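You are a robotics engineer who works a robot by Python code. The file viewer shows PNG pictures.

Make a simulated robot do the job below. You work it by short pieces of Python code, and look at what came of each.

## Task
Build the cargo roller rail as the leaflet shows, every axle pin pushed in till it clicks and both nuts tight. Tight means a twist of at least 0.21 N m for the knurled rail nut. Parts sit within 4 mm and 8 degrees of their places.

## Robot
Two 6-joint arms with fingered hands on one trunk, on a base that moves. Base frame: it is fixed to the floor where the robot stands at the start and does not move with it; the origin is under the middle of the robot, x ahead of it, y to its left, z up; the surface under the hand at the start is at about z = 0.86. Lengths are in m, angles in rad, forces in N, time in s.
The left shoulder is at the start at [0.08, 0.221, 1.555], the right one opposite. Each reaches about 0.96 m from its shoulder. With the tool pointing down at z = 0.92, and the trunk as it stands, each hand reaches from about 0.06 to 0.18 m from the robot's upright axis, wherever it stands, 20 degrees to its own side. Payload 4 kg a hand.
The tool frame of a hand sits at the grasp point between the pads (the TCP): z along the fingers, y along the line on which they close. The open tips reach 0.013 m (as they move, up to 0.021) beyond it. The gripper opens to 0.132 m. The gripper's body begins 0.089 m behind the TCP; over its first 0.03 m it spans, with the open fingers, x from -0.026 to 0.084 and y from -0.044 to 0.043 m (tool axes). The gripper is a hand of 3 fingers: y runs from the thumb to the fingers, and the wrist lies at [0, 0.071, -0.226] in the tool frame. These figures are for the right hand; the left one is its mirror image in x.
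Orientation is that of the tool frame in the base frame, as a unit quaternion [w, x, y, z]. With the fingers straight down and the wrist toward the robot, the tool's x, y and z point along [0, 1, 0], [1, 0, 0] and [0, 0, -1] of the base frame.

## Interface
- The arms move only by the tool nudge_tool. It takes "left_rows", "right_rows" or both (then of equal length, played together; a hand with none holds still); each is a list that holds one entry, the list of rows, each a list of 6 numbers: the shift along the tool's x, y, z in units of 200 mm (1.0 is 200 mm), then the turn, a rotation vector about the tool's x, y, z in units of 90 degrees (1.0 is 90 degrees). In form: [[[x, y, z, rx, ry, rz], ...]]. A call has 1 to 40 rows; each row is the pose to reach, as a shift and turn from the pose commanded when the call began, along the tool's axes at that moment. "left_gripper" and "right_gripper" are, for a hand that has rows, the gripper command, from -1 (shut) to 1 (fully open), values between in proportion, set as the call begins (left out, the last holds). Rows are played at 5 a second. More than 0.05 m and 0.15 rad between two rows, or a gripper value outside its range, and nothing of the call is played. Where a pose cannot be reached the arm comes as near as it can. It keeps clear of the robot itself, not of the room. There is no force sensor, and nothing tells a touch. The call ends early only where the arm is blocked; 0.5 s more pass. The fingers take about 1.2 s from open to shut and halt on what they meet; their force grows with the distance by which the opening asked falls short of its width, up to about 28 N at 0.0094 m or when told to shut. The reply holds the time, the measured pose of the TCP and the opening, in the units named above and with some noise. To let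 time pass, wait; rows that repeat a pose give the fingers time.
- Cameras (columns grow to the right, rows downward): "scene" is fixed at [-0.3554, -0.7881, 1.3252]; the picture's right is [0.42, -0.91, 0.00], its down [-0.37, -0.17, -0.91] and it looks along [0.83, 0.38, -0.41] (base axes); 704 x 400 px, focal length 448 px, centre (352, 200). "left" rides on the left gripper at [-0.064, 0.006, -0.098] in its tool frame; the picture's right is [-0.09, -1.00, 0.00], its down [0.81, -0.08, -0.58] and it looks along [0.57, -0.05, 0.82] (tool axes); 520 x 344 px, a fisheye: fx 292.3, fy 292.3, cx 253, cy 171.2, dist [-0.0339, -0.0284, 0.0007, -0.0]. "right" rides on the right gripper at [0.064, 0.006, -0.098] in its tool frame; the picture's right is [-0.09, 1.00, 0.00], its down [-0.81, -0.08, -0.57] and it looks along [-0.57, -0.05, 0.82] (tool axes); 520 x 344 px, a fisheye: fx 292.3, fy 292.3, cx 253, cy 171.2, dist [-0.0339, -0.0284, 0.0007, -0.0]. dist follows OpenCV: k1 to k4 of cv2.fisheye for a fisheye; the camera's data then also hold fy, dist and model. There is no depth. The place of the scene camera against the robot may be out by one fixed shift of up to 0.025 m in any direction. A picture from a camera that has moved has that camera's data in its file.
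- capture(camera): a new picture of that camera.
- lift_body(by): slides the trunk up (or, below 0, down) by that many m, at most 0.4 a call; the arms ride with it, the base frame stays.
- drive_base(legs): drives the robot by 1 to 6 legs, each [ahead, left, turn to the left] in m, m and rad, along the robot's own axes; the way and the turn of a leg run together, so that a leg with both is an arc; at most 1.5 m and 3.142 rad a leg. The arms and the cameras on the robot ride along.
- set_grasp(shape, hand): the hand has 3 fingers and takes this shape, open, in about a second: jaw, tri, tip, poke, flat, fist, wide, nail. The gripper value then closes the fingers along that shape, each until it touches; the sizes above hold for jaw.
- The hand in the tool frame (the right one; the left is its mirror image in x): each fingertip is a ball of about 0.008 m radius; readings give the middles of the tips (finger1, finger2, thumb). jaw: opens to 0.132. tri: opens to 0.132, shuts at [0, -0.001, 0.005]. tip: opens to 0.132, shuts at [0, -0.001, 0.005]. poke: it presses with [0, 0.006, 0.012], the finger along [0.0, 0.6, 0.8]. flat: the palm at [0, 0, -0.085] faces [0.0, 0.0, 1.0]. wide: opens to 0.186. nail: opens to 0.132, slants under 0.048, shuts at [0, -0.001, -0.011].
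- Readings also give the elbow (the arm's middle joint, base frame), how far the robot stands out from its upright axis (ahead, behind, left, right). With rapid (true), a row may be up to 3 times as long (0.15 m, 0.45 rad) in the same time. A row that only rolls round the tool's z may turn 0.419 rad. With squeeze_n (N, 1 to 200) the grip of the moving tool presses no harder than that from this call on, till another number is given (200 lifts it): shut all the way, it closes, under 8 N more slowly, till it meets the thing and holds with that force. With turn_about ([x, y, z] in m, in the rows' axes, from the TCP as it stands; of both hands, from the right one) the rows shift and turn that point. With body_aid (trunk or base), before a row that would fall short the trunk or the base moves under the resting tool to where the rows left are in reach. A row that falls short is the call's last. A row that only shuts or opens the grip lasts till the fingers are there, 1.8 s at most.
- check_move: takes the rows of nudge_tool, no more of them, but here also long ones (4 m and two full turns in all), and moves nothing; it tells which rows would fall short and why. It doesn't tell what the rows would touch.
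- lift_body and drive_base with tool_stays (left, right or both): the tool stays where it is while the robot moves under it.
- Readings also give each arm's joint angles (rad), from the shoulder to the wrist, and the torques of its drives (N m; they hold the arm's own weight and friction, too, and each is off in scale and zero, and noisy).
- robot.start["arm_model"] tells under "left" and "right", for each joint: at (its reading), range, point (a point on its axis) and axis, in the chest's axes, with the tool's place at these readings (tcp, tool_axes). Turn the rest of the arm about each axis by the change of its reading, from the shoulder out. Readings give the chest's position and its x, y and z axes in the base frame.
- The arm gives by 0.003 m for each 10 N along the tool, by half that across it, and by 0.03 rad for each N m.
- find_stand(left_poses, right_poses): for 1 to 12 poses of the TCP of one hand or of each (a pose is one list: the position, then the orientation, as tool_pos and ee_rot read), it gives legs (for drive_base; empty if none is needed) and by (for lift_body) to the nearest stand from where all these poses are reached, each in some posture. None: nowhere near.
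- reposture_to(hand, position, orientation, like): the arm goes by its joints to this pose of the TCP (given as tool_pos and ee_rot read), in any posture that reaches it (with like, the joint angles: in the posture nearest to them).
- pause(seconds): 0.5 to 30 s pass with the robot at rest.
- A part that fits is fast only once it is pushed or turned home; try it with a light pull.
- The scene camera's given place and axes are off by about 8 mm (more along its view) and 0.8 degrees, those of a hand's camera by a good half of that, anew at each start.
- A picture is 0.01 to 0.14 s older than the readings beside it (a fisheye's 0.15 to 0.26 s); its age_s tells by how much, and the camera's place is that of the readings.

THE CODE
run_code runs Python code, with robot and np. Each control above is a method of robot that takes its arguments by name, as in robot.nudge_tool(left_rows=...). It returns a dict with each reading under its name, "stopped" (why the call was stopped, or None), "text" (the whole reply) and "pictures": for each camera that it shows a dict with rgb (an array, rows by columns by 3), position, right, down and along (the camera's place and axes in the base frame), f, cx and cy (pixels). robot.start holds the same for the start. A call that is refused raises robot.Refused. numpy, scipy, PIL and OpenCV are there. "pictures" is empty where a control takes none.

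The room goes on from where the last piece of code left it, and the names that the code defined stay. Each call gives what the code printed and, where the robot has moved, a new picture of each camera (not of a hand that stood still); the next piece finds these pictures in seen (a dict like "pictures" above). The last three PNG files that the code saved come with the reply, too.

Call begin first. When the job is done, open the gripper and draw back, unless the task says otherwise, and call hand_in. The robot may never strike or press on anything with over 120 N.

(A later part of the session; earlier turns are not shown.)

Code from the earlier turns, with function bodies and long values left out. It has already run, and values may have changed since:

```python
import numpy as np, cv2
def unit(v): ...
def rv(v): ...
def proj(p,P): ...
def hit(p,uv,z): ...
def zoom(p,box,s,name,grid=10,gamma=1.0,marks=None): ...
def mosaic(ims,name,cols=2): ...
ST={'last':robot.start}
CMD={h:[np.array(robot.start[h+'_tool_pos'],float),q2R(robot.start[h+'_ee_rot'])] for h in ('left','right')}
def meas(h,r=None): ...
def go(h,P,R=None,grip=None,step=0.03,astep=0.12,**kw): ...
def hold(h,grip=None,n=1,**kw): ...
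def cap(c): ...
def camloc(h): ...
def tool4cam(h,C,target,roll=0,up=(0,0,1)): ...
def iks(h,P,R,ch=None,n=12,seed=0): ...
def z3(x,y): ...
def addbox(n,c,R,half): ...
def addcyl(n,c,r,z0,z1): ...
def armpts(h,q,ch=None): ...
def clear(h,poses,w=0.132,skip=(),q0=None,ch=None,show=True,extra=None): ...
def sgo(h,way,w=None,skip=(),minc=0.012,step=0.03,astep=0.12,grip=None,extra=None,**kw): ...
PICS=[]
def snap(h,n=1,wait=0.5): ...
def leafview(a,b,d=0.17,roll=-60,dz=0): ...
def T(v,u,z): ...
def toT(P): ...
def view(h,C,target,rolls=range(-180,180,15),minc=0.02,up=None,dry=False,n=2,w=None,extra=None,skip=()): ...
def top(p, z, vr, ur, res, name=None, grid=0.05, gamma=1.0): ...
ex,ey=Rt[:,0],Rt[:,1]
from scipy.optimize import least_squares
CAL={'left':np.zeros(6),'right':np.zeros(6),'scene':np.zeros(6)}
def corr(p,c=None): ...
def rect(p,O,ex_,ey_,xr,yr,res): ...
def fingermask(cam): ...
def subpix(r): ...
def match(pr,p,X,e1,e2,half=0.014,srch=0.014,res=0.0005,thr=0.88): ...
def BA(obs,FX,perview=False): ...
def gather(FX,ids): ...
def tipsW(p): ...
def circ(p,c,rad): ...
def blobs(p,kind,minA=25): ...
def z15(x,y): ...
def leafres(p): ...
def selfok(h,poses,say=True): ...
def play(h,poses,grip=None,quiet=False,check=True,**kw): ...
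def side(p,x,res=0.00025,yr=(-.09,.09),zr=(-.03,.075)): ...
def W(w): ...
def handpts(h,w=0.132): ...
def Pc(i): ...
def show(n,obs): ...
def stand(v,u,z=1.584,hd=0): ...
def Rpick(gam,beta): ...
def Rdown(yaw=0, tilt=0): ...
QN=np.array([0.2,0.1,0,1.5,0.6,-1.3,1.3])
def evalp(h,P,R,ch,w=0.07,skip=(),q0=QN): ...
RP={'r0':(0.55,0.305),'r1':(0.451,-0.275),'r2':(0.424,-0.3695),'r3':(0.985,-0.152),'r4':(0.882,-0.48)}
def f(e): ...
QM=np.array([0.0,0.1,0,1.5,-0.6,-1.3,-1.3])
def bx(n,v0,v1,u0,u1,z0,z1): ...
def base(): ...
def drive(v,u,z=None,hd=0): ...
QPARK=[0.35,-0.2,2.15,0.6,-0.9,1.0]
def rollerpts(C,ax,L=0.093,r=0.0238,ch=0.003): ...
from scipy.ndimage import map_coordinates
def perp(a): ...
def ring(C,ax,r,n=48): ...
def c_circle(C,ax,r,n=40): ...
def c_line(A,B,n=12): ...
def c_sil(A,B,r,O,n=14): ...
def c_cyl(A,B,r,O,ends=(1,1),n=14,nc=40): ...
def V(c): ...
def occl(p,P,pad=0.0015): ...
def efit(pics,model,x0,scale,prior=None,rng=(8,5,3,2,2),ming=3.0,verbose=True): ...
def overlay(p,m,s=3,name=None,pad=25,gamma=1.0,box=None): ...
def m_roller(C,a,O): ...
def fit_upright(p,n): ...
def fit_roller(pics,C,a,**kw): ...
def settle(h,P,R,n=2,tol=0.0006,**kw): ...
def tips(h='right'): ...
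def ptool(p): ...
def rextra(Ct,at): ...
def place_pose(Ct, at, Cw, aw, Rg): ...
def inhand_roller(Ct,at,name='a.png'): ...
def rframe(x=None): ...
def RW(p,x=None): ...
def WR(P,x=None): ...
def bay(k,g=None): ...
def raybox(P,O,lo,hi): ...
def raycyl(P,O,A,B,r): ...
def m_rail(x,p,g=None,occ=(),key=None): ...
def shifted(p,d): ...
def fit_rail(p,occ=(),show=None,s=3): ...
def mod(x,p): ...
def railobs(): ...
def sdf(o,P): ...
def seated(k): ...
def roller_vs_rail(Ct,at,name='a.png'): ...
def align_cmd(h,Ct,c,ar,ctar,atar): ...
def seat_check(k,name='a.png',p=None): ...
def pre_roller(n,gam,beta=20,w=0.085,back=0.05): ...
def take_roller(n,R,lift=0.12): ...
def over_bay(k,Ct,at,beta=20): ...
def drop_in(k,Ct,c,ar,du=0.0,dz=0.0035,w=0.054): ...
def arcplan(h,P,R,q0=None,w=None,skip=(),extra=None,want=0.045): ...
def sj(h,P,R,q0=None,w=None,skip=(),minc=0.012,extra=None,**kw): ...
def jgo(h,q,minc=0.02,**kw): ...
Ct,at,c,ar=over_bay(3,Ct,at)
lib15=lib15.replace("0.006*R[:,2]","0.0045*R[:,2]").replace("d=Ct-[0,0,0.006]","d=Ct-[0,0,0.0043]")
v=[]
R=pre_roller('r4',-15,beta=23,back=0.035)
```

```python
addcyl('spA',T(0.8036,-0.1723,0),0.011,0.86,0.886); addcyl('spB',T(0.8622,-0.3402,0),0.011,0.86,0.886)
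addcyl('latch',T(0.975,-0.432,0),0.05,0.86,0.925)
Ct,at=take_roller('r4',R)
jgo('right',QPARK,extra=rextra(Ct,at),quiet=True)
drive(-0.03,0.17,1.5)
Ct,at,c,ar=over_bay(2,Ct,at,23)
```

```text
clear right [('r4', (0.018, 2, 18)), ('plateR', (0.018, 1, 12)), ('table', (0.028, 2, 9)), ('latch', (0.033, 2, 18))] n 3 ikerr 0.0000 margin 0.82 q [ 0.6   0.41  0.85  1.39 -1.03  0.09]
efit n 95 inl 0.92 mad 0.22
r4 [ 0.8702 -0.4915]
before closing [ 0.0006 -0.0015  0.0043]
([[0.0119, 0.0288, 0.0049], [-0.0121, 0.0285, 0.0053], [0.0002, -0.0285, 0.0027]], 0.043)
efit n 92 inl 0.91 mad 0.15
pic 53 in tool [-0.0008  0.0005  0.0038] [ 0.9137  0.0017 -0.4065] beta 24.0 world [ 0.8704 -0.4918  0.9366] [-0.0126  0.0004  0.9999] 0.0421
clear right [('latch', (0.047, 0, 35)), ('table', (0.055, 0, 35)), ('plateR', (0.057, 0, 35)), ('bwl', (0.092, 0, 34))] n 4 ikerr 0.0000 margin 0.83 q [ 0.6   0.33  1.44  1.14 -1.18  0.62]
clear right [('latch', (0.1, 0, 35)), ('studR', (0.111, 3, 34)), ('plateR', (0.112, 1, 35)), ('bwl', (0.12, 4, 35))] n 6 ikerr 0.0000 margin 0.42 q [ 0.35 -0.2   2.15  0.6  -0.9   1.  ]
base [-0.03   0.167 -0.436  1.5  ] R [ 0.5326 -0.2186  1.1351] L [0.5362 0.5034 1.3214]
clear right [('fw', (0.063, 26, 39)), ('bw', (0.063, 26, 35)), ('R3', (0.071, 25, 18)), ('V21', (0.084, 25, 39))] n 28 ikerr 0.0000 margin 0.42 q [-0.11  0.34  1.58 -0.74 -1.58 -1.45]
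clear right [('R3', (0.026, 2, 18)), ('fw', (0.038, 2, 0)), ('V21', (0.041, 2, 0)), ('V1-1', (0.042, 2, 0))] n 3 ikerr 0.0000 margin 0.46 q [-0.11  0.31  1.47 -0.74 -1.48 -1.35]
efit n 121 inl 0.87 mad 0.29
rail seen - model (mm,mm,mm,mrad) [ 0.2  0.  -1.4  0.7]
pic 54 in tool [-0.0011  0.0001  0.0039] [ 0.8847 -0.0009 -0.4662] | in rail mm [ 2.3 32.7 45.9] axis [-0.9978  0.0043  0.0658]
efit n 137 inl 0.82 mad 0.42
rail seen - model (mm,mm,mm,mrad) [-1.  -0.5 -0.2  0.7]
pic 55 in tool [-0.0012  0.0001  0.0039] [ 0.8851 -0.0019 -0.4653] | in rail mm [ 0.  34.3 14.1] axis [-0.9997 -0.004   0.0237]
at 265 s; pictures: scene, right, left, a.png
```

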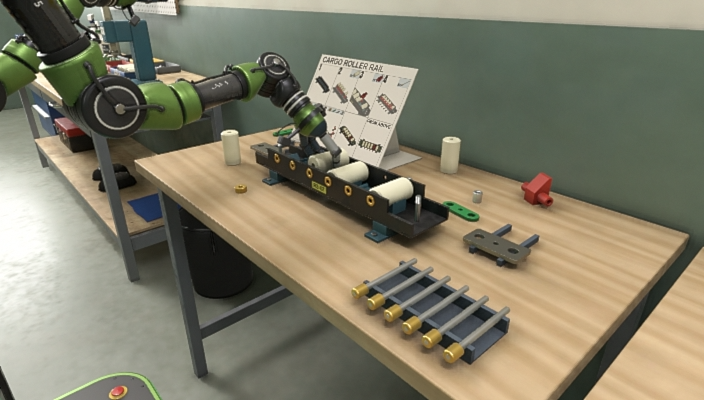

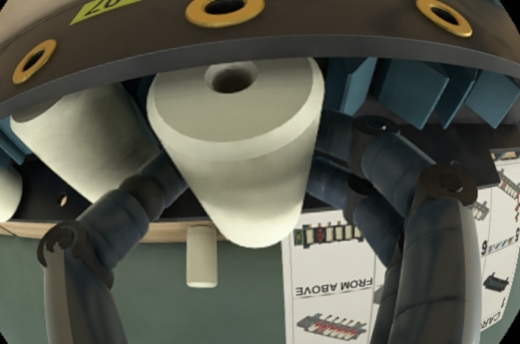

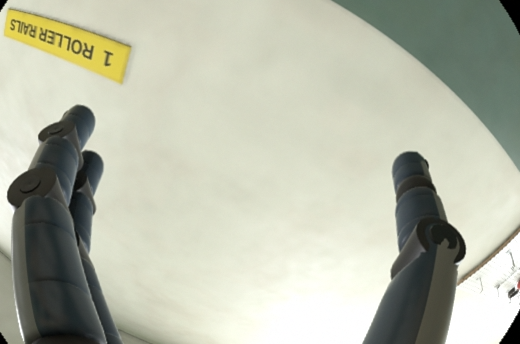

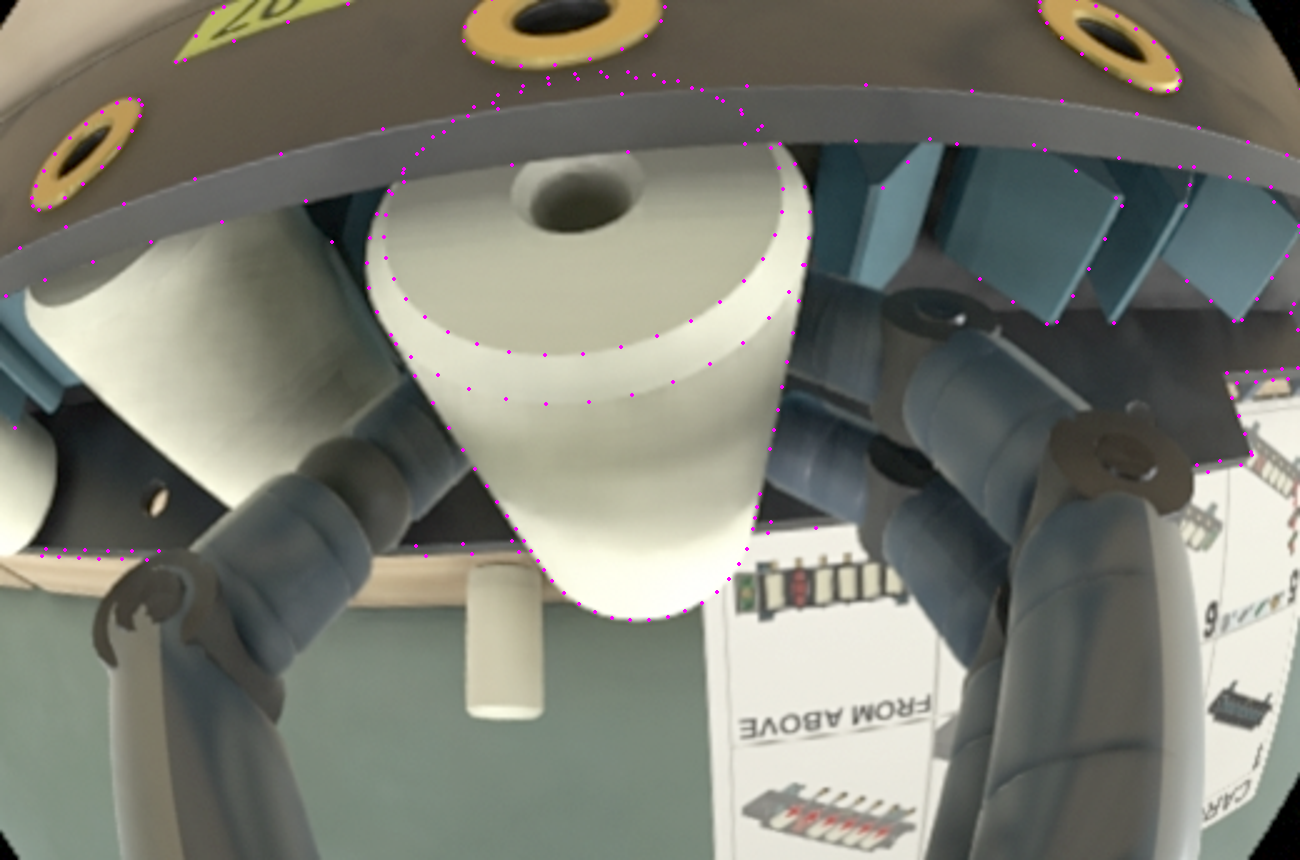

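```python
for du in (0.001,0.0025):
  for dz in (0.005,0.007):
    P,R=align_cmd('right',Ct,c,unit((ar*.8+.2*np.array([-1,0,0]))),[-0.0007,bay(2)+du,dz],[-1,0,0])
    print(du,dz,end=' '); clear('right',[(P,R)],0.051)
print(WR(CMD['right'][0]+CMD['right'][1]@Ct),c)
```

```text
0.001 0.005 clear right [('R3', (-0.002, 0, 21)), ('V1-1', (0.001, 0, 0)), ('V21', (0.003, 0, 0)), ('V2-1', (0.005, 0, 18))] n 1 ikerr 0.0000 margin 0.66 q [-0.12  0.26  1.4  -0.77 -1.35 -1.22]
0.001 0.007 clear right [('R3', (-0.0, 0, 21)), ('V1-1', (0.003, 0, 0)), ('V21', (0.004, 0, 0)), ('V2-1', (0.007, 0, 18))] n 1 ikerr 0.0000 margin 0.65 q [-0.12  0.26  1.4  -0.77 -1.35 -1.23]
0.0025 0.005 clear right [('V1-1', (0.0, 0, 0)), ('R3', (-0.0, 0, 21)), ('V21', (0.004, 0, 0)), ('V2-1', (0.005, 0, 18))] n 1 ikerr 0.0000 margin 0.66 q [-0.12  0.26  1.4  -0.77 -1.35 -1.22]
0.0025 0.007 clear right [('R3', (0.001, 0, 21)), ('V1-1', (0.002, 0, 0)), ('V21', (0.005, 0, 0)), ('V2-1', (0.006, 0, 18))] n 1 ikerr 0.0000 margin 0.65 q [-0.12  0.26  1.4  -0.77 -1.35 -1.22]
[-0.002   0.0349  0.0132] [0.     0.0343 0.0141]
at 265 s; pictures: none, as the robot has not moved
```

```python
def drop_in(k,Ct,c,ar,du=0.002,dz=0.0072,w=0.052):
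    P,R=align_cmd('right',Ct,c,unit((ar*.8+.2*np.array([-1,0,0]))),[-0.0005,bay(k)+du,dz],[-1,0,0])
    clear('right',[(P,R)],w)
    go('right',P,R,step=0.004,quiet=True); hold('right',W(w),n=3,quiet=True); print(tips())
    go('right',CMD['right'][0]+[0,0,.035],step=0.007,quiet=True)
    y=seat_check(k); seated(k); return y
drop_in(2,Ct,c,ar); seat_check(3,None,Pc(len(PICS)-1))
```

```text
clear right [('R3', (0.0, 0, 21)), ('V1-1', (0.002, 0, 0)), ('V21', (0.006, 0, 0)), ('V2-1', (0.007, 0, 18))] n 1 ikerr 0.0000 margin 0.65 q [-0.12  0.26  1.4  -0.77 -1.35 -1.22]
([[0.0121, 0.0328, 0.0051], [-0.0118, 0.0327, 0.0053], [-0.0003, -0.0351, 0.0045]], 0.0517)
efit n 145 inl 0.87 mad 0.30
rail seen - model (mm,mm,mm,mrad) [ 0.2 -0.8 -0.9  2.5]
efit n 65 inl 0.97 mad 0.26
roller 2 offset from its place mm [-1.4  0.1 -0.7]
efit n 145 inl 0.87 mad 0.30
rail seen - model (mm,mm,mm,mrad) [ 0.2 -0.8 -0.9  2.5]
efit n 53 inl 0.98 mad 0.14
roller 3 offset from its place mm [-1.4  0.4 -1.1]
at 270 s; pictures: scene, right, a.png
```

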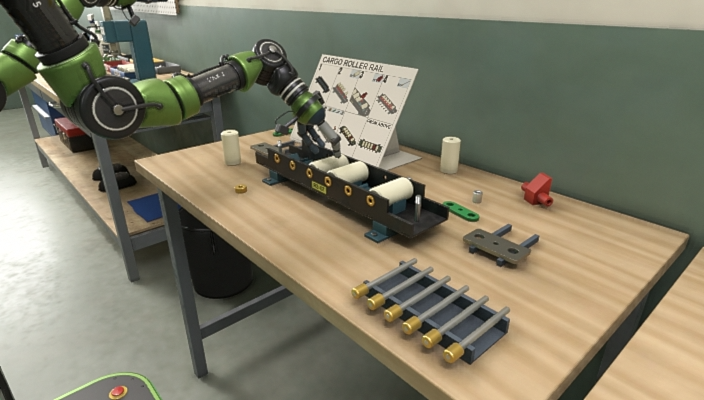

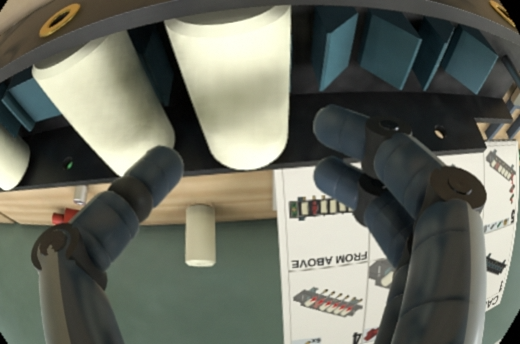

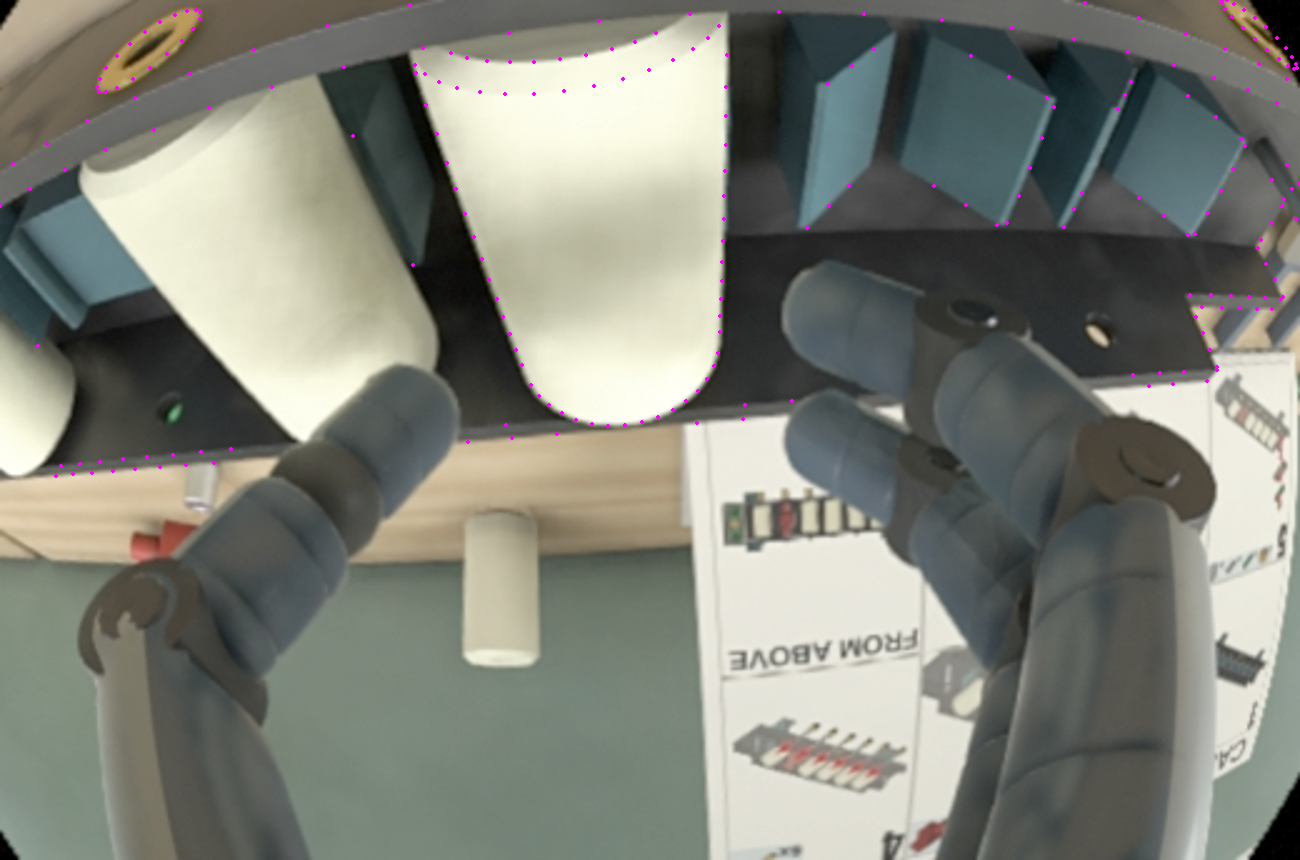

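```python
go('right',CMD['right'][0]+[0,0,.09],quiet=True)
jgo('right',QPARK,grip=1,quiet=True)
drive(0.19,0.0,1.46)
for g in (0,-8):
    for b in (21,24):
        R=Rpick(g,b)
        for back in (0.0045,0.035): print(g,b,back,end=' '); clear('right',[(T(*RP['r3'],.907)-back*R[:,2],R)],0.085,q0=QN,skip=('r3',))
```

```text
clear right [('R2', (0.096, 2, 18)), ('R3', (0.099, 3, 18)), ('bw', (0.108, 4, 18)), ('fw', (0.111, 0, 0))] n 29 ikerr 0.0000 margin 0.42 q [ 0.35 -0.2   2.15  0.6  -0.9   1.  ]
base [ 0.191  0.006 -0.493  1.46 ] R [ 0.754  -0.3835  1.0943] L [0.7538 0.3356 1.2819]
0 21 0.0045 clear right [('bw', (0.014, 0, 36)), ('R5', (0.018, 0, 37)), ('spA', (0.022, 0, 34)), ('table', (0.028, 0, 9))] n 1 ikerr 0.0000 margin 0.82 q [ 0.05  0.41  0.85  1.49 -0.75  0.08]
0 21 0.035 clear right [('R5', (0.013, 0, 36)), ('bw', (0.014, 0, 36)), ('fw', (0.03, 0, 38)), ('spA', (0.031, 0, 34))] n 1 ikerr 0.0000 margin 1.03 q [ 0.05  0.29  1.06  1.39 -0.77  0.21]
0 24 0.0045 clear right [('bw', (0.024, 0, 36)), ('R5', (0.025, 0, 37)), ('table', (0.028, 0, 9)), ('spA', (0.03, 0, 34))] n 1 ikerr 0.0000 margin 0.85 q [ 0.04  0.41  0.89  1.4  -0.76  0.21]
0 24 0.035 clear right [('R5', (0.024, 0, 36)), ('bw', (0.025, 0, 36)), ('fw', (0.038, 0, 38)), ('table', (0.04, 0, 9))] n 1 ikerr 0.0000 margin 1.06 q [ 0.05  0.29  1.1   1.3  -0.79  0.34]
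-8 21 0.0045 clear right [('bw', (0.01, 0, 36)), ('spA', (0.022, 0, 34)), ('R5', (0.027, 0, 36)), ('table', (0.028, 0, 9))] n 1 ikerr 0.0000 margin 0.87 q [-0.02  0.37  0.9   1.51 -0.56  0.13]
-8 21 0.035 clear right [('bw', (0.013, 0, 31)), ('fw', (0.027, 0, 38)), ('R5', (0.029, 0, 36)), ('spA', (0.031, 0, 34))] n 1 ikerr 0.0000 margin 1.07 q [-0.03  0.26  1.1   1.38 -0.56  0.29]
-8 24 0.0045 clear right [('bw', (0.02, 0, 36)), ('table', (0.028, 0, 9)), ('spA', (0.03, 0, 34)), ('R5', (0.035, 0, 37))] n 1 ikerr 0.0000 margin 0.90 q [-0.02  0.37  0.94  1.39 -0.58  0.29]
-8 24 0.035 clear right [('bw', (0.025, 0, 36)), ('fw', (0.035, 0, 38)), ('R5', (0.037, 0, 36)), ('table', (0.04, 0, 9))] n 1 ikerr 0.0000 margin 1.10 q [-0.02  0.26  1.14  1.25 -0.59  0.45]
at 282 s; pictures: scene, right, left
```

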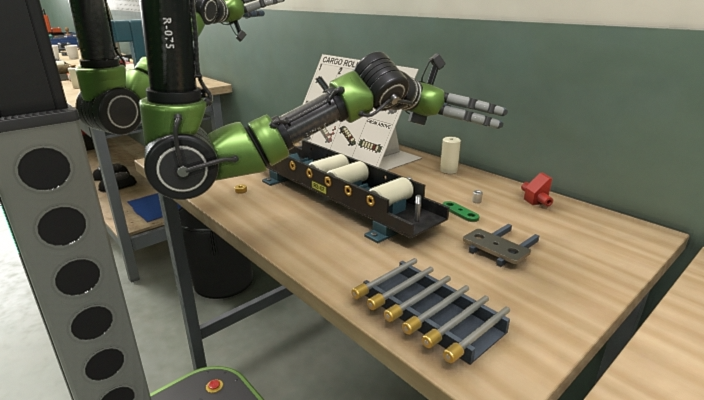

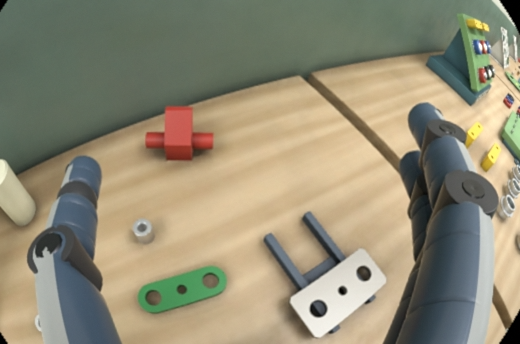

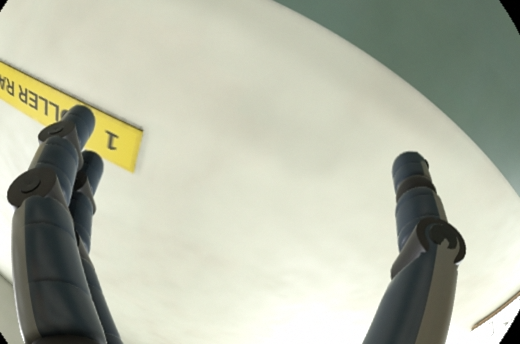

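```python
S=dict(robot.start['pictures']['scene']); S['cam']='scene'
W3=[RW([-.059,bay(k),0]) for k in range(6)]+[T(.562,.29,.954),T(.4528,-.275,.954),T(.426,-.3695,.954),T(.9727,-.1743,.954),T(.8702,-.492,.954),T(.4776,.0944,.874),RW([0,-.245,.019]),T(.3915,-.434,.887),T(.3915,-.613,.887)]
U=np.array([(692,395),(731,412),(772,432),(819,453),(870,476),(925,501),(574,330),(812,521),(872,579),(1128,347),(1366,456),(601,467),(1045,491),(899,727),(1133,883)])/2.5-.5
s=least_squares(lambda c:np.r_[(proj(corr(S,c),np.array(W3))-U).ravel(),c/np.array([.03]*3+[.02]*3)*.3],np.zeros(6)); CAL['scene']=s.x; print(s.x,np.abs(s.fun).max())
def armover(name='a.png',box=(100,0,620,260),s=3):
    p=corr(snap('scene',2,0)); q=np.array(ST['last']['right_joint angles']); P,R=meas('right'); H=handpts('right',tips()[1])
    A=np.r_[np.c_[H[27:,:3]@R.T+P,H[27:,3]],armpts('right',q)]
    zoom(p,box,s,name,grid=0,gamma=.7,marks=np.concatenate([circ(p,a[:3],a[3]) for a in A]))
R=Rpick(-5,24); Pp=T(*RP['r3'],.907)-0.0395*R[:,2]
sj('right',Pp+[0,0,0.10],R,q0=QN,w=.085,grip=W(.085),minc=0.02)
sgo('right',[(Pp+[0,0,.04],R)])
armover(box=(150,60,520,240),s=4)
```

```text
[-0.0055  0.0025  0.008  -0.0157  0.0132  0.0077] 0.9227035967564632
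clear right [('leaf', (0.037, 7, 24)), ('r3', (0.06, 7, 9)), ('fw', (0.086, 7, 39)), ('R5', (0.089, 7, 39))] n 8 ikerr 0.0000 margin 0.51 q [ 0.    0.22  1.49  0.96 -0.81  0.83]
right t285 P [ 0.7888 -0.5331  1.0222] err mm [ 0.8  1.6 -0.9] deg [-0.1 -0.   0. ] w 0.0852 q [ 0.    0.21  1.52  0.95 -0.8   0.84]
clear right [('r3', (0.028, 1, 18)), ('leaf', (0.038, 0, 24)), ('fw', (0.057, 1, 38)), ('R5', (0.059, 1, 38))] n 2 ikerr 0.0000 margin 1.15 q [ 0.01  0.22  1.32  1.12 -0.72  0.61]
right t286 P [ 0.7895 -0.5349  0.9629] err mm [ 1.5 -0.2 -0.2] deg [ 0.  -0.2 -0. ] w 0.0852 q [ 0.    0.22  1.33  1.12 -0.72  0.61]
at 286 s; pictures: scene, right, a.png
```

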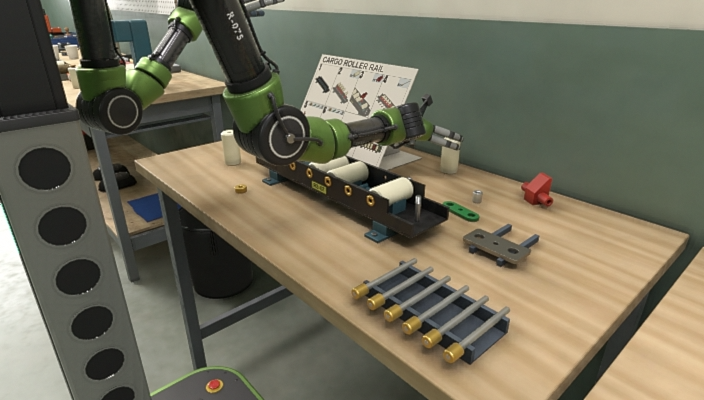

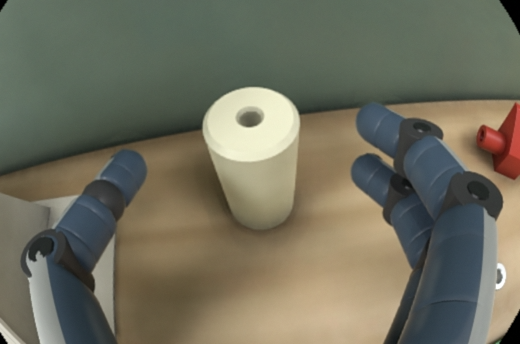

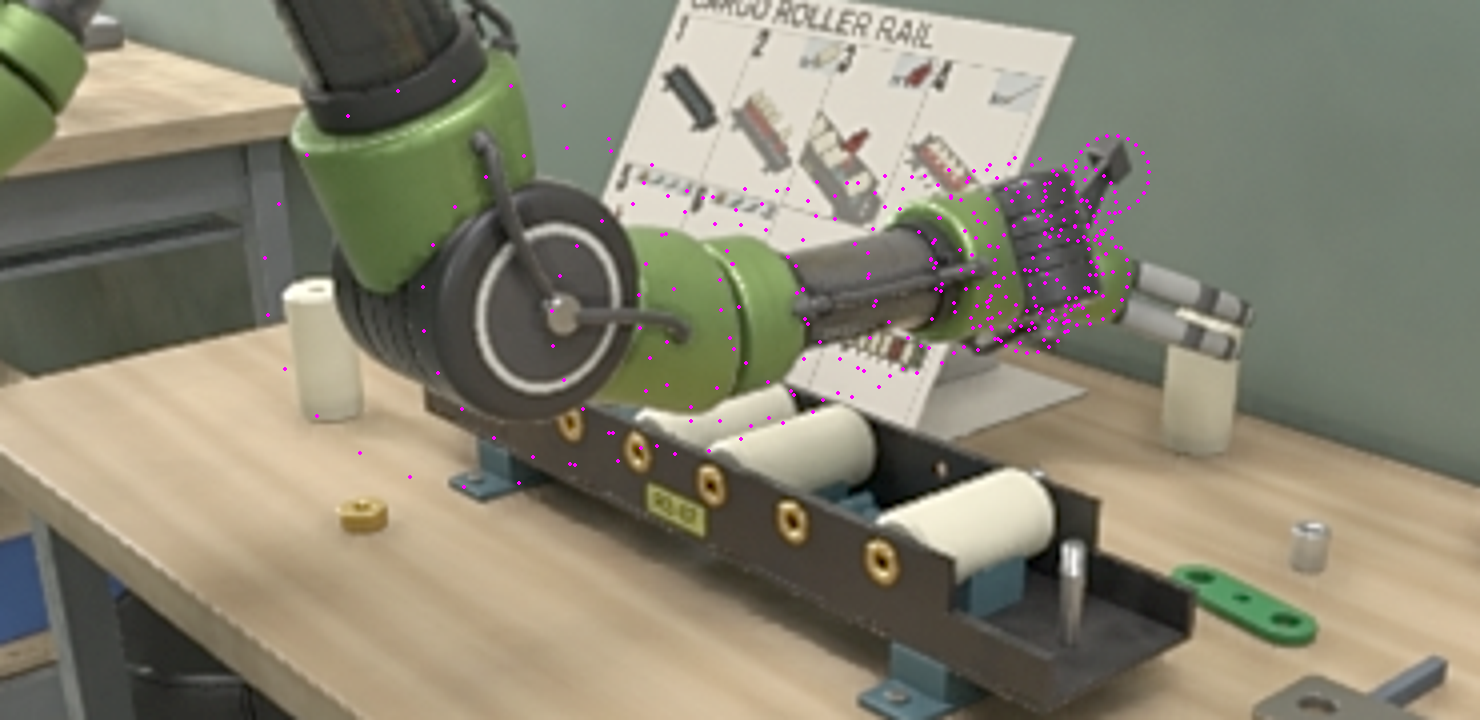

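```python
R=Rpick(-5,20); Pp=T(*RP['r3'],.907)-0.03*R[:,2]
sgo('right',[(Pp,R)],minc=0.006,step=0.015)
p=corr(snap('right',2)); fit_upright(p,'r3')
Ct,at=take_roller('r3',R)
sgo('right',[(CMD['right'][0]-ex*0.12+[0,0,.03],None)],extra=rextra(Ct,at),quiet=True)
jgo('right',QPARK,extra=rextra(Ct,at),quiet=True)
drive(-0.02,0.25,1.5)
Ct,at,c,ar=over_bay(1,Ct,at,21)
```

```text
clear right [('bw', (0.009, 3, 36)), ('R5', (0.018, 3, 36)), ('r3', (0.022, 3, 0)), ('fw', (0.025, 3, 38))] n 4 ikerr 0.0000 margin 1.03 q [ 0.01  0.27  1.07  1.43 -0.64  0.2 ]
right t287 P [ 0.7961 -0.5375  0.9174] err mm [1.1 1.  0.1] deg [-0.2  0.1  0.1] w 0.0852 q [ 0.    0.26  1.09  1.42 -0.64  0.21]
efit n 102 inl 0.92 mad 0.35
r3 [ 0.9732 -0.1734]
clear right [('bw', (0.007, 0, 36)), ('r3', (0.018, 1, 18)), ('R5', (0.018, 0, 36)), ('spA', (0.019, 1, 34))] n 2 ikerr 0.0000 margin 0.86 q [ 0.01  0.37  0.89  1.53 -0.63  0.08]
efit n 107 inl 0.60 mad 0.60
r3 [ 0.972  -0.1737]
before closing [0.0008 0.0014 0.0037]
([[0.0122, 0.0301, 0.0047], [-0.0117, 0.0298, 0.0047], [0.0002, -0.0279, 0.0032]], 0.0417)
efit n 99 inl 0.94 mad 0.18
pic 60 in tool [-0.0004  0.0018  0.0038] [ 0.934   0.0104 -0.357 ] beta 20.9 world [ 0.97   -0.1755  0.9372] [-0.0166 -0.0057  0.9998] 0.0417
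clear right [('leaf', (0.048, 3, 24)), ('table', (0.055, 0, 35)), ('bw', (0.056, 0, 41)), ('fw', (0.057, 0, 44))] n 4 ikerr 0.0000 margin 1.10 q [ 0.01  0.29  1.47  0.98 -0.8   0.79]
clear right [('leaf', (0.049, 0, 24)), ('wall', (0.097, 0, 35)), ('fw', (0.098, 0, 44)), ('R5', (0.1, 0, 44))] n 5 ikerr 0.0000 margin 0.63 q [ 0.02 -0.02  1.94  0.87 -0.9   0.96]
clear right [('bw', (0.126, 4, 35)), ('leaf', (0.127, 0, 21)), ('R5', (0.127, 3, 34)), ('bwl', (0.135, 5, 35))] n 6 ikerr 0.0000 margin 0.42 q [ 0.35 -0.2   2.15  0.6  -0.9   1.  ]
base [-0.021  0.249 -0.952  1.499] R [ 0.5418 -0.137   1.135 ] L [0.5453 0.5795 1.3215]
clear right [('fw', (0.063, 27, 39)), ('bw', (0.063, 27, 35)), ('R2', (0.071, 26, 18)), ('V11', (0.083, 25, 39))] n 29 ikerr 0.0000 margin 0.39 q [-0.09  0.34  1.59 -0.72 -1.62 -1.52]
clear right [('R2', (0.026, 2, 18)), ('fw', (0.038, 2, 0)), ('V11', (0.041, 2, 0)), ('V0-1', (0.043, 2, 0))] n 3 ikerr 0.0000 margin 0.42 q [-0.09  0.31  1.47 -0.72 -1.51 -1.42]
efit n 121 inl 0.88 mad 0.23
rail seen - model (mm,mm,mm,mrad) [ 0.1 -1.4 -0.   2.6]
pic 61 in tool [0.0002 0.0008 0.0054] [ 0.9241  0.0159 -0.3818] | in rail mm [  0.7 100.5  43.8] axis [-0.9996  0.009   0.0273]
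efit n 145 inl 0.82 mad 0.38
rail seen - model (mm,mm,mm,mrad) [ 0.2 -1.1 -1.1 -0.1]
pic 62 in tool [0.0004 0.0008 0.0051] [ 0.9243  0.0154 -0.3814] | in rail mm [ -0.9 102.2  13.6] axis [-0.9999 -0.0018  0.0113]
at 314 s; pictures: scene, right, left, a.png
```

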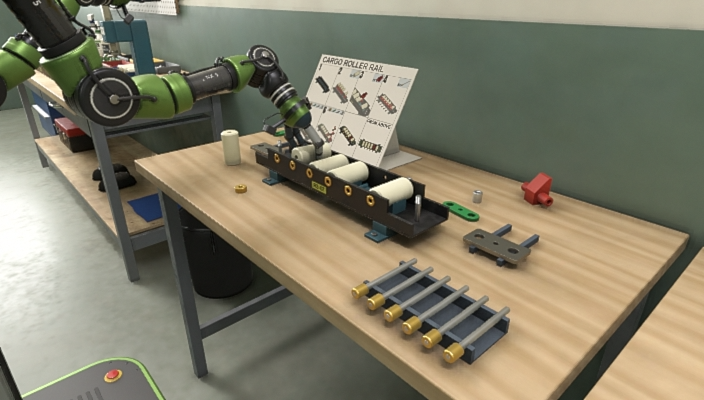

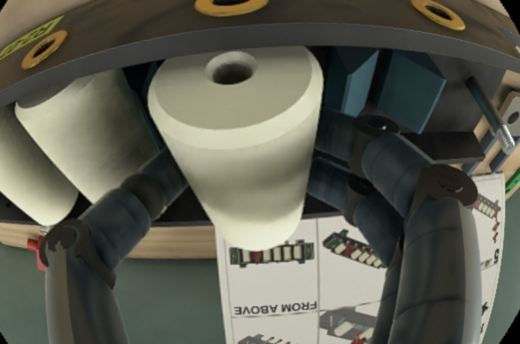

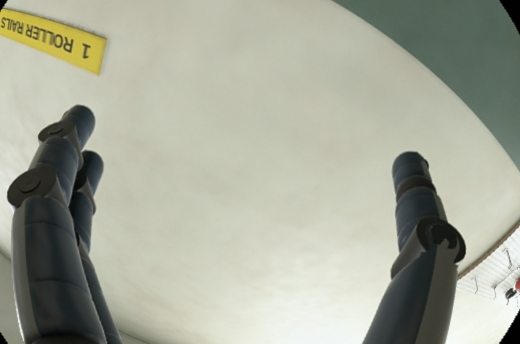

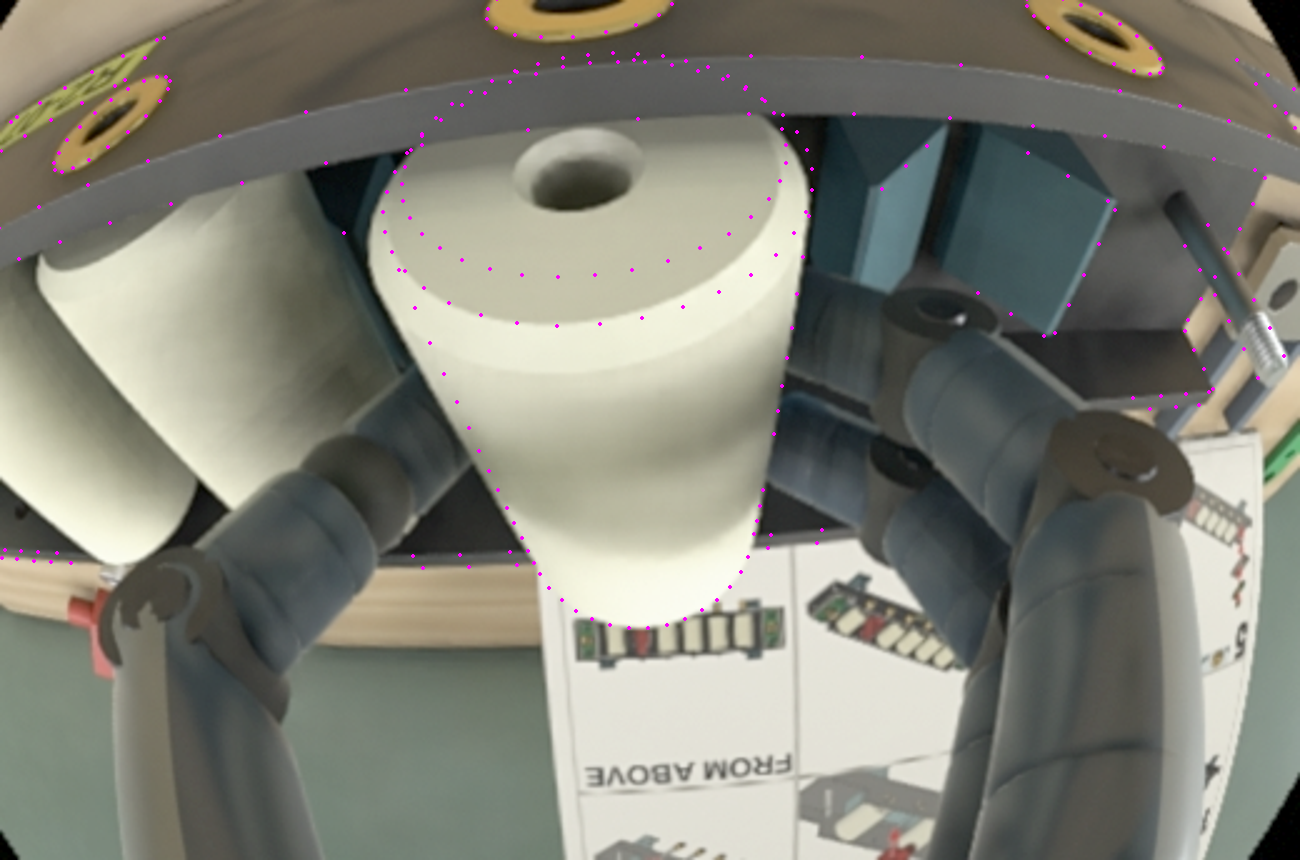

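```python
def score(p,m):
    P=np.concatenate([c[0][c[2]] for c in m]); Tt=np.concatenate([c[1][c[2]] for c in m]); ok=~occl(p,P); P,Tt=P[ok],Tt[ok]
    uv=proj(p,P); t=proj(p,P+Tt*1e-4)-uv; t/=np.linalg.norm(t,axis=1)[:,None]; nn=np.c_[-t[:,1],t[:,0]]
    im=cv2.GaussianBlur(p['rgb'].astype(np.float32),(0,0),0.7); g=lambda Q:np.stack([map_coordinates(im[...,c],[Q[:,1],Q[:,0]],order=1,mode='nearest') for c in range(3)],-1)
    return float(np.mean(np.minimum(np.linalg.norm(g(uv+.7*nn)-g(uv-.7*nn),axis=1),40)**.5))
_fit_roller0=fit_roller
def fit_roller(pics,C,a,**kw):
    y=ptool(pics[0])[1][:,1]; best=None; kw['verbose']=False
    for d in (0,2,4,6,8,-2):
        Cc,aa=_fit_roller0(pics,C,rv(y*np.radians(d))@a,**kw); s=score(pics[0],m_roller(Cc,aa,pics[0]['position']))
        if best is None or s>best[0]: best=(s,Cc,aa)
    return best[1:]
Ct,at,c,ar=roller_vs_rail(Ct,at)
```

```text
efit n 148 inl 0.82 mad 0.33
rail seen - model (mm,mm,mm,mrad) [ 0.2 -1.1 -1.   0. ]
pic 63 in tool [-0.0006  0.0002  0.0037] [ 0.9051 -0.0017 -0.4252] | in rail mm [ -0.4 101.6  15.2] axis [-0.9981 -0.0187  0.0591]
at 315 s; pictures: scene, a.png
```

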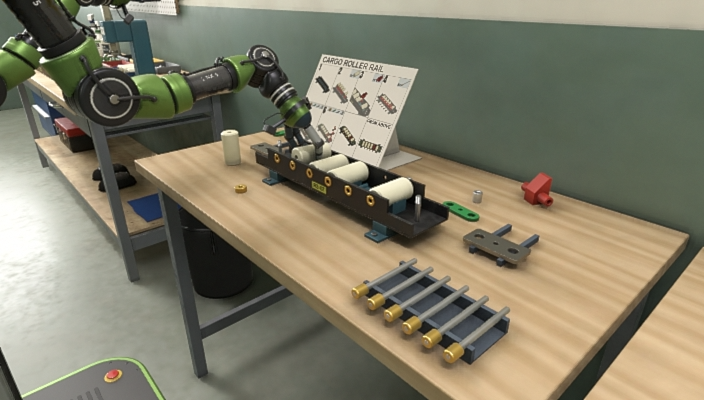

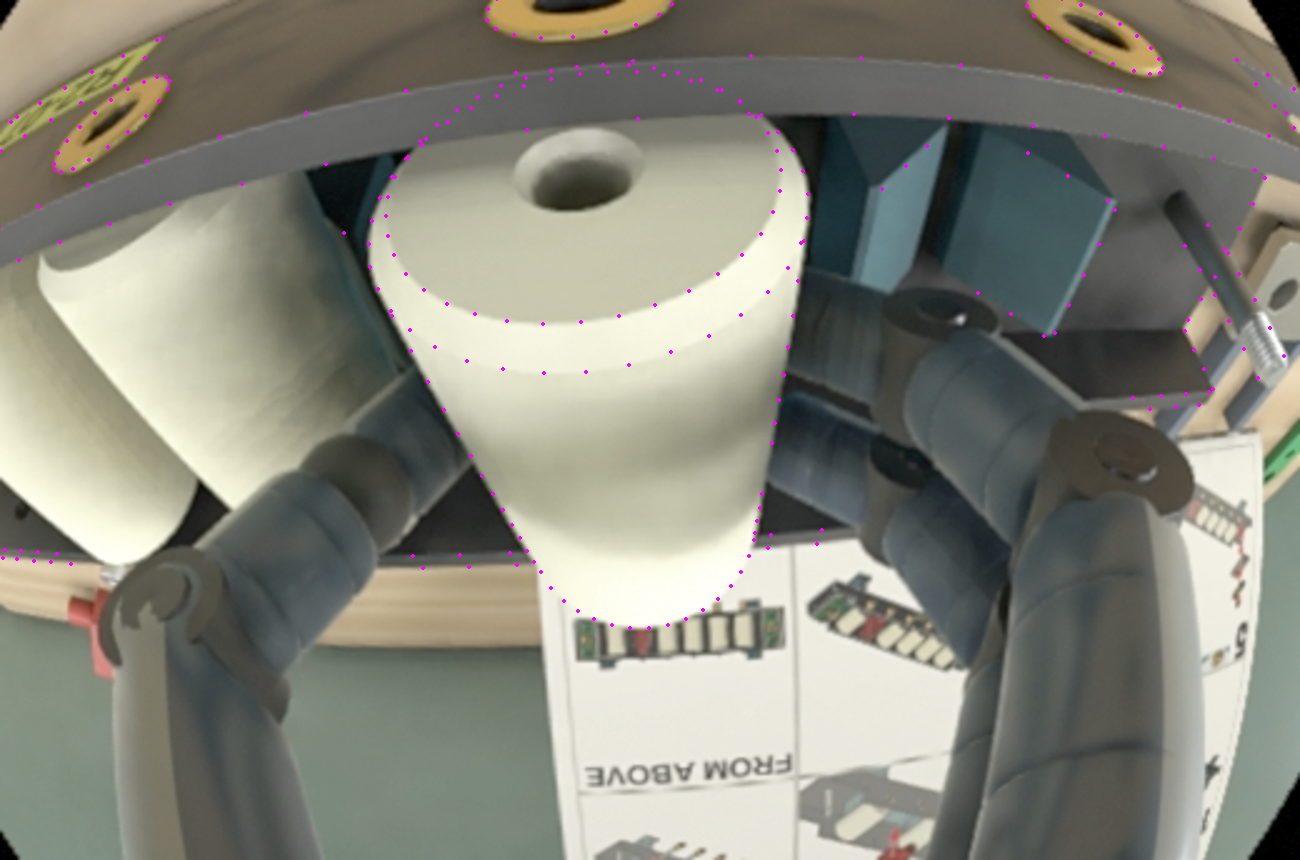

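```python
P,R=align_cmd('right',Ct,c,ar,[0,bay(1)+.001,0.013],[-1,0,0]); go('right',P,R,astep=0.03,quiet=True)
Ct,at,c,ar=roller_vs_rail(Ct,at,None)
drop_in(1,Ct,c,ar)
go('right',CMD['right'][0]+[0,0,.09],quiet=True)
jgo('right',QPARK,grip=1,quiet=True)
Sc=corr(S); print('bench corner',toT(hit(Sc,(74,106),0.86)),'its leg',toT(hit(Sc,(134,280),0)),'table leg',toT(hit(Sc,(202,376),0)))
for st in ((-0.05,0.35,1.5),(-0.05,0.42,1.5)):
    ch=stand(*st)
    for g in (15,0): print(st,g,f(evalp('right',T(*RP['r0'],0.907),Rpick(g,15),ch,skip=('r0',))),f(evalp('right',T(*RP['r0'],1.0)-0.05*Rpick(g,15)[:,2],Rpick(g,15),ch,skip=('r0',))))
    print(f(evalp('right',RW([0,bay(0),.01]),Rdown(180,-18),ch,q0=QM)))
```

```text
efit n 132 inl 0.82 mad 0.40
rail seen - model (mm,mm,mm,mrad) [-0.1 -1.2 -0.6 -0.5]
pic 64 in tool [-0.0006  0.0002  0.0038] [ 0.9048 -0.0013 -0.4258] | in rail mm [  0.4 102.4  13. ] axis [-1.      0.0058 -0.0052]
clear right [('R2', (0.001, 0, 21)), ('V0-1', (0.004, 0, 0)), ('V11', (0.007, 0, 0)), ('V1-1', (0.008, 0, 18))] n 1 ikerr 0.0000 margin 0.62 q [-0.11  0.26  1.41 -0.75 -1.39 -1.28]
([[0.0122, 0.034, 0.0052], [-0.0122, 0.0326, 0.0052], [-0.0008, -0.0356, 0.0031]], 0.0514)
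efit n 134 inl 0.88 mad 0.25
rail seen - model (mm,mm,mm,mrad) [ 1.2 -1.  -0.9  1.2]
efit n 69 inl 0.99 mad 0.19
roller 1 offset from its place mm [-1.5  0.1 -1.1]
clear right [('R1', (0.096, 3, 18)), ('R2', (0.1, 3, 18)), ('bw', (0.107, 4, 18)), ('fw', (0.113, 0, 0))] n 29 ikerr 0.0000 margin 0.39 q [ 0.35 -0.2   2.15  0.6  -0.9   1.  ]
bench corner [0.4009 1.3833 0.86  ] its leg [0.4355 1.2556 0.    ] table leg [0.411  0.4457 0.    ]
(-0.05, 0.35, 1.5) 15 ([-0.1, 0.01, 1.18, 1.63, -0.85, -0.16], 1.15, 0.026) ([-0.08, -0.21, 1.73, 1.36, -0.9, 0.27], 0.84, 0.102)
(-0.05, 0.35, 1.5) 0 ([-0.28, -0.03, 1.23, 1.89, -0.46, -0.27], 0.97, 0.026) ([-0.32, -0.25, 1.76, 1.2, -0.42, 0.5], 0.8, 0.114)
([-0.01, 0.43, 1.19, -0.72, -1.38, -1.39], 0.63, -0.007)
(-0.05, 0.42, 1.5) 15 ([0.1, 0.01, 1.18, 1.55, -1.04, -0.15], 0.97, 0.026) ([0.16, -0.2, 1.72, 1.37, -1.13, 0.21], 0.84, 0.102)
(-0.05, 0.42, 1.5) 0 ([-0.06, -0.07, 1.26, 1.73, -0.65, -0.18], 1.09, 0.026) ([-0.07, -0.28, 1.79, 1.32, -0.65, 0.34], 0.77, 0.114)
([0.12, 0.44, 1.17, -0.69, -1.29, -1.49], 0.72, -0.007)
at 329 s; pictures: scene, right, a.png
```

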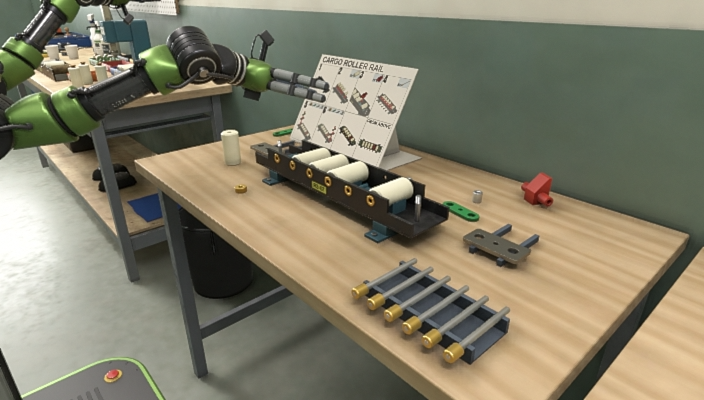

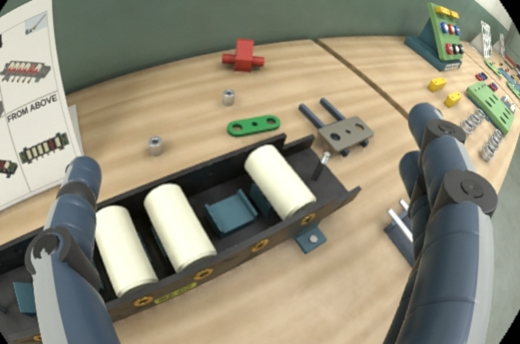

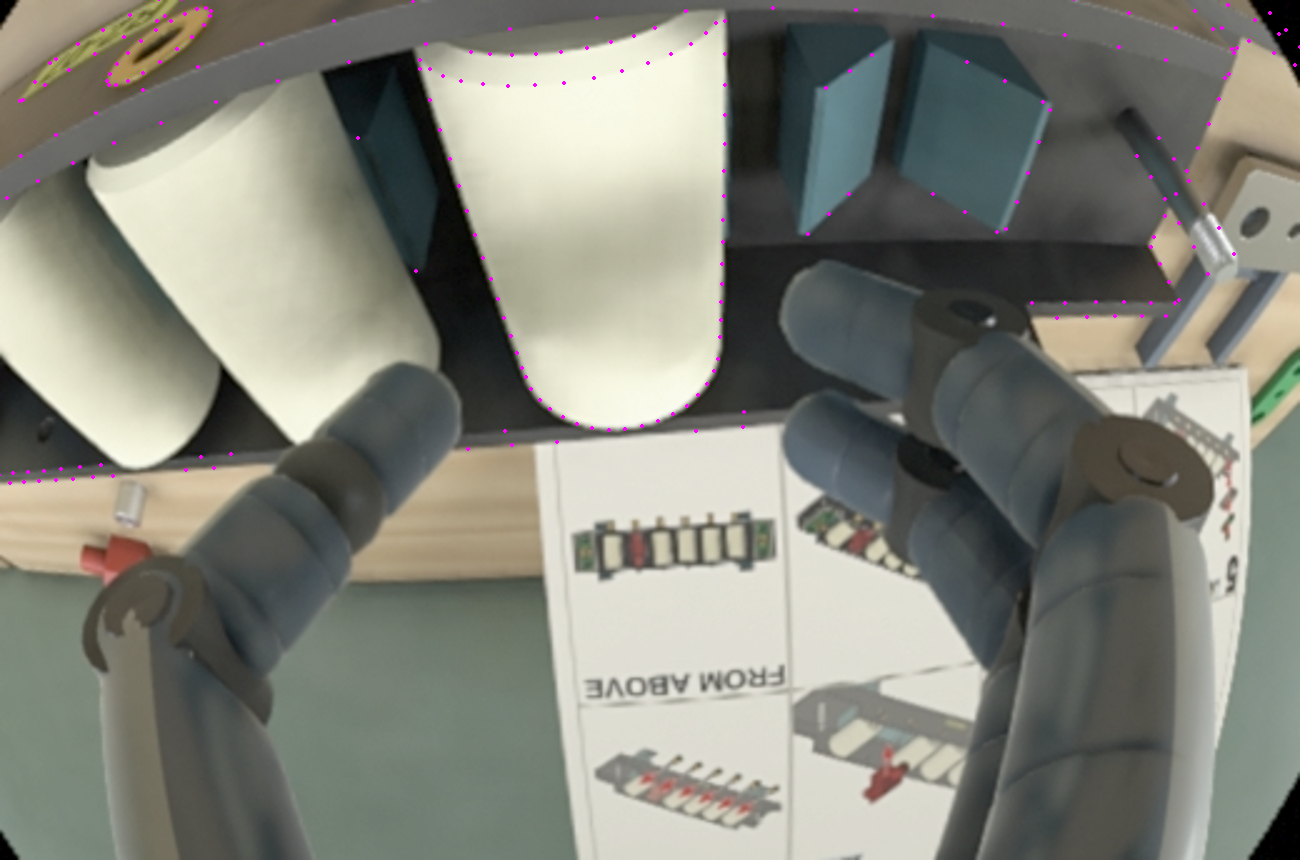

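```python
drive(-0.05,0.38,1.5)
R=pre_roller('r0',8,beta=16)
Ct,at=take_roller('r0',R)
Ct,at,c,ar=over_bay(0,Ct,at,16)
```

```text
base [-0.049  0.377 -0.723  1.499] R [ 0.5123 -0.0128  1.1311] L [0.5153 0.7083 1.3219]
clear right [('r0', (0.065, 9, 9)), ('fw', (0.103, 6, 9)), ('fwl', (0.108, 8, 9)), ('studL', (0.123, 7, 9))] n 10 ikerr 0.0000 margin 0.46 q [-0.11 -0.26  1.81  1.28 -0.78  0.38]
clear right [('r0', (0.035, 2, 0)), ('table', (0.041, 3, 9)), ('fwl', (0.068, 3, 0)), ('floor', (0.072, 3, 9))] n 4 ikerr 0.0000 margin 0.84 q [-0.11 -0.19  1.45  1.59 -0.74 -0.04]
efit n 106 inl 0.67 mad 0.57
r0 [0.5598 0.2912]
clear right [('r0', (0.017, 4, 18)), ('table', (0.027, 4, 9)), ('fwl', (0.05, 4, 3)), ('floor', (0.052, 4, 12))] n 5 ikerr 0.0000 margin 0.99 q [-0.11 -0.04  1.26  1.64 -0.74 -0.11]
clear right [('r0', (0.019, 3, 18)), ('table', (0.027, 3, 9)), ('fwl', (0.051, 3, 3)), ('floor', (0.054, 3, 12))] n 4 ikerr 0.0000 margin 1.00 q [-0.12 -0.05  1.27  1.64 -0.73 -0.11]
efit n 103 inl 0.91 mad 0.23
r0 [0.5631 0.2905]
before closing [-0.0003  0.0006  0.0072]
([[0.0117, 0.0288, 0.0051], [-0.0123, 0.0296, 0.0047], [0.0004, -0.03, 0.0029]], 0.0423)
pic 68 in tool [0.0004 0.0005 0.0029] [ 0.9529  0.0055 -0.3033] beta 17.7 world [0.5599 0.2897 0.9363] [-0.0244 -0.006   0.9997] 0.0423
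clear right [('table', (0.054, 0, 35)), ('plateL', (0.075, 0, 35)), ('fwl', (0.076, 0, 12)), ('floor', (0.09, 0, 12))] n 4 ikerr 0.0000 margin 0.76 q [-0.12 -0.14  1.81  1.17 -0.81  0.54]
clear right [('studL', (0.045, 24, 39)), ('fw', (0.059, 26, 39)), ('bw', (0.059, 26, 35)), ('R1', (0.073, 28, 36))] n 29 ikerr 0.0000 margin 0.45 q [ 0.02  0.46  1.42 -0.69 -1.56 -1.6 ]
clear right [('R1', (0.026, 2, 18)), ('fw', (0.039, 2, 0)), ('studL', (0.039, 2, 1)), ('V01', (0.041, 2, 0))] n 3 ikerr 0.0000 margin 0.49 q [ 0.03  0.43  1.3  -0.69 -1.44 -1.51]
efit n 78 inl 0.79 mad 0.36
rail seen - model (mm,mm,mm,mrad) [ 0.3 -1.  -0.1 -1.3]
pic 69 in tool [0.0004 0.0005 0.0029] [ 0.937   0.0067 -0.3492] | in rail mm [  0.  169.6  46.6] axis [-0.9985  0.0007  0.0544]
efit n 84 inl 0.76 mad 0.31
rail seen - model (mm,mm,mm,mrad) [ 0.6 -2.  -0.2  2.1]
pic 70 in tool [0.0004 0.0003 0.0027] [ 0.9323  0.0035 -0.3618] | in rail mm [  0.1 169.9  14.3] axis [-0.9996  0.0019  0.0299]
at 354 s; pictures: scene, right, left, a.png
```

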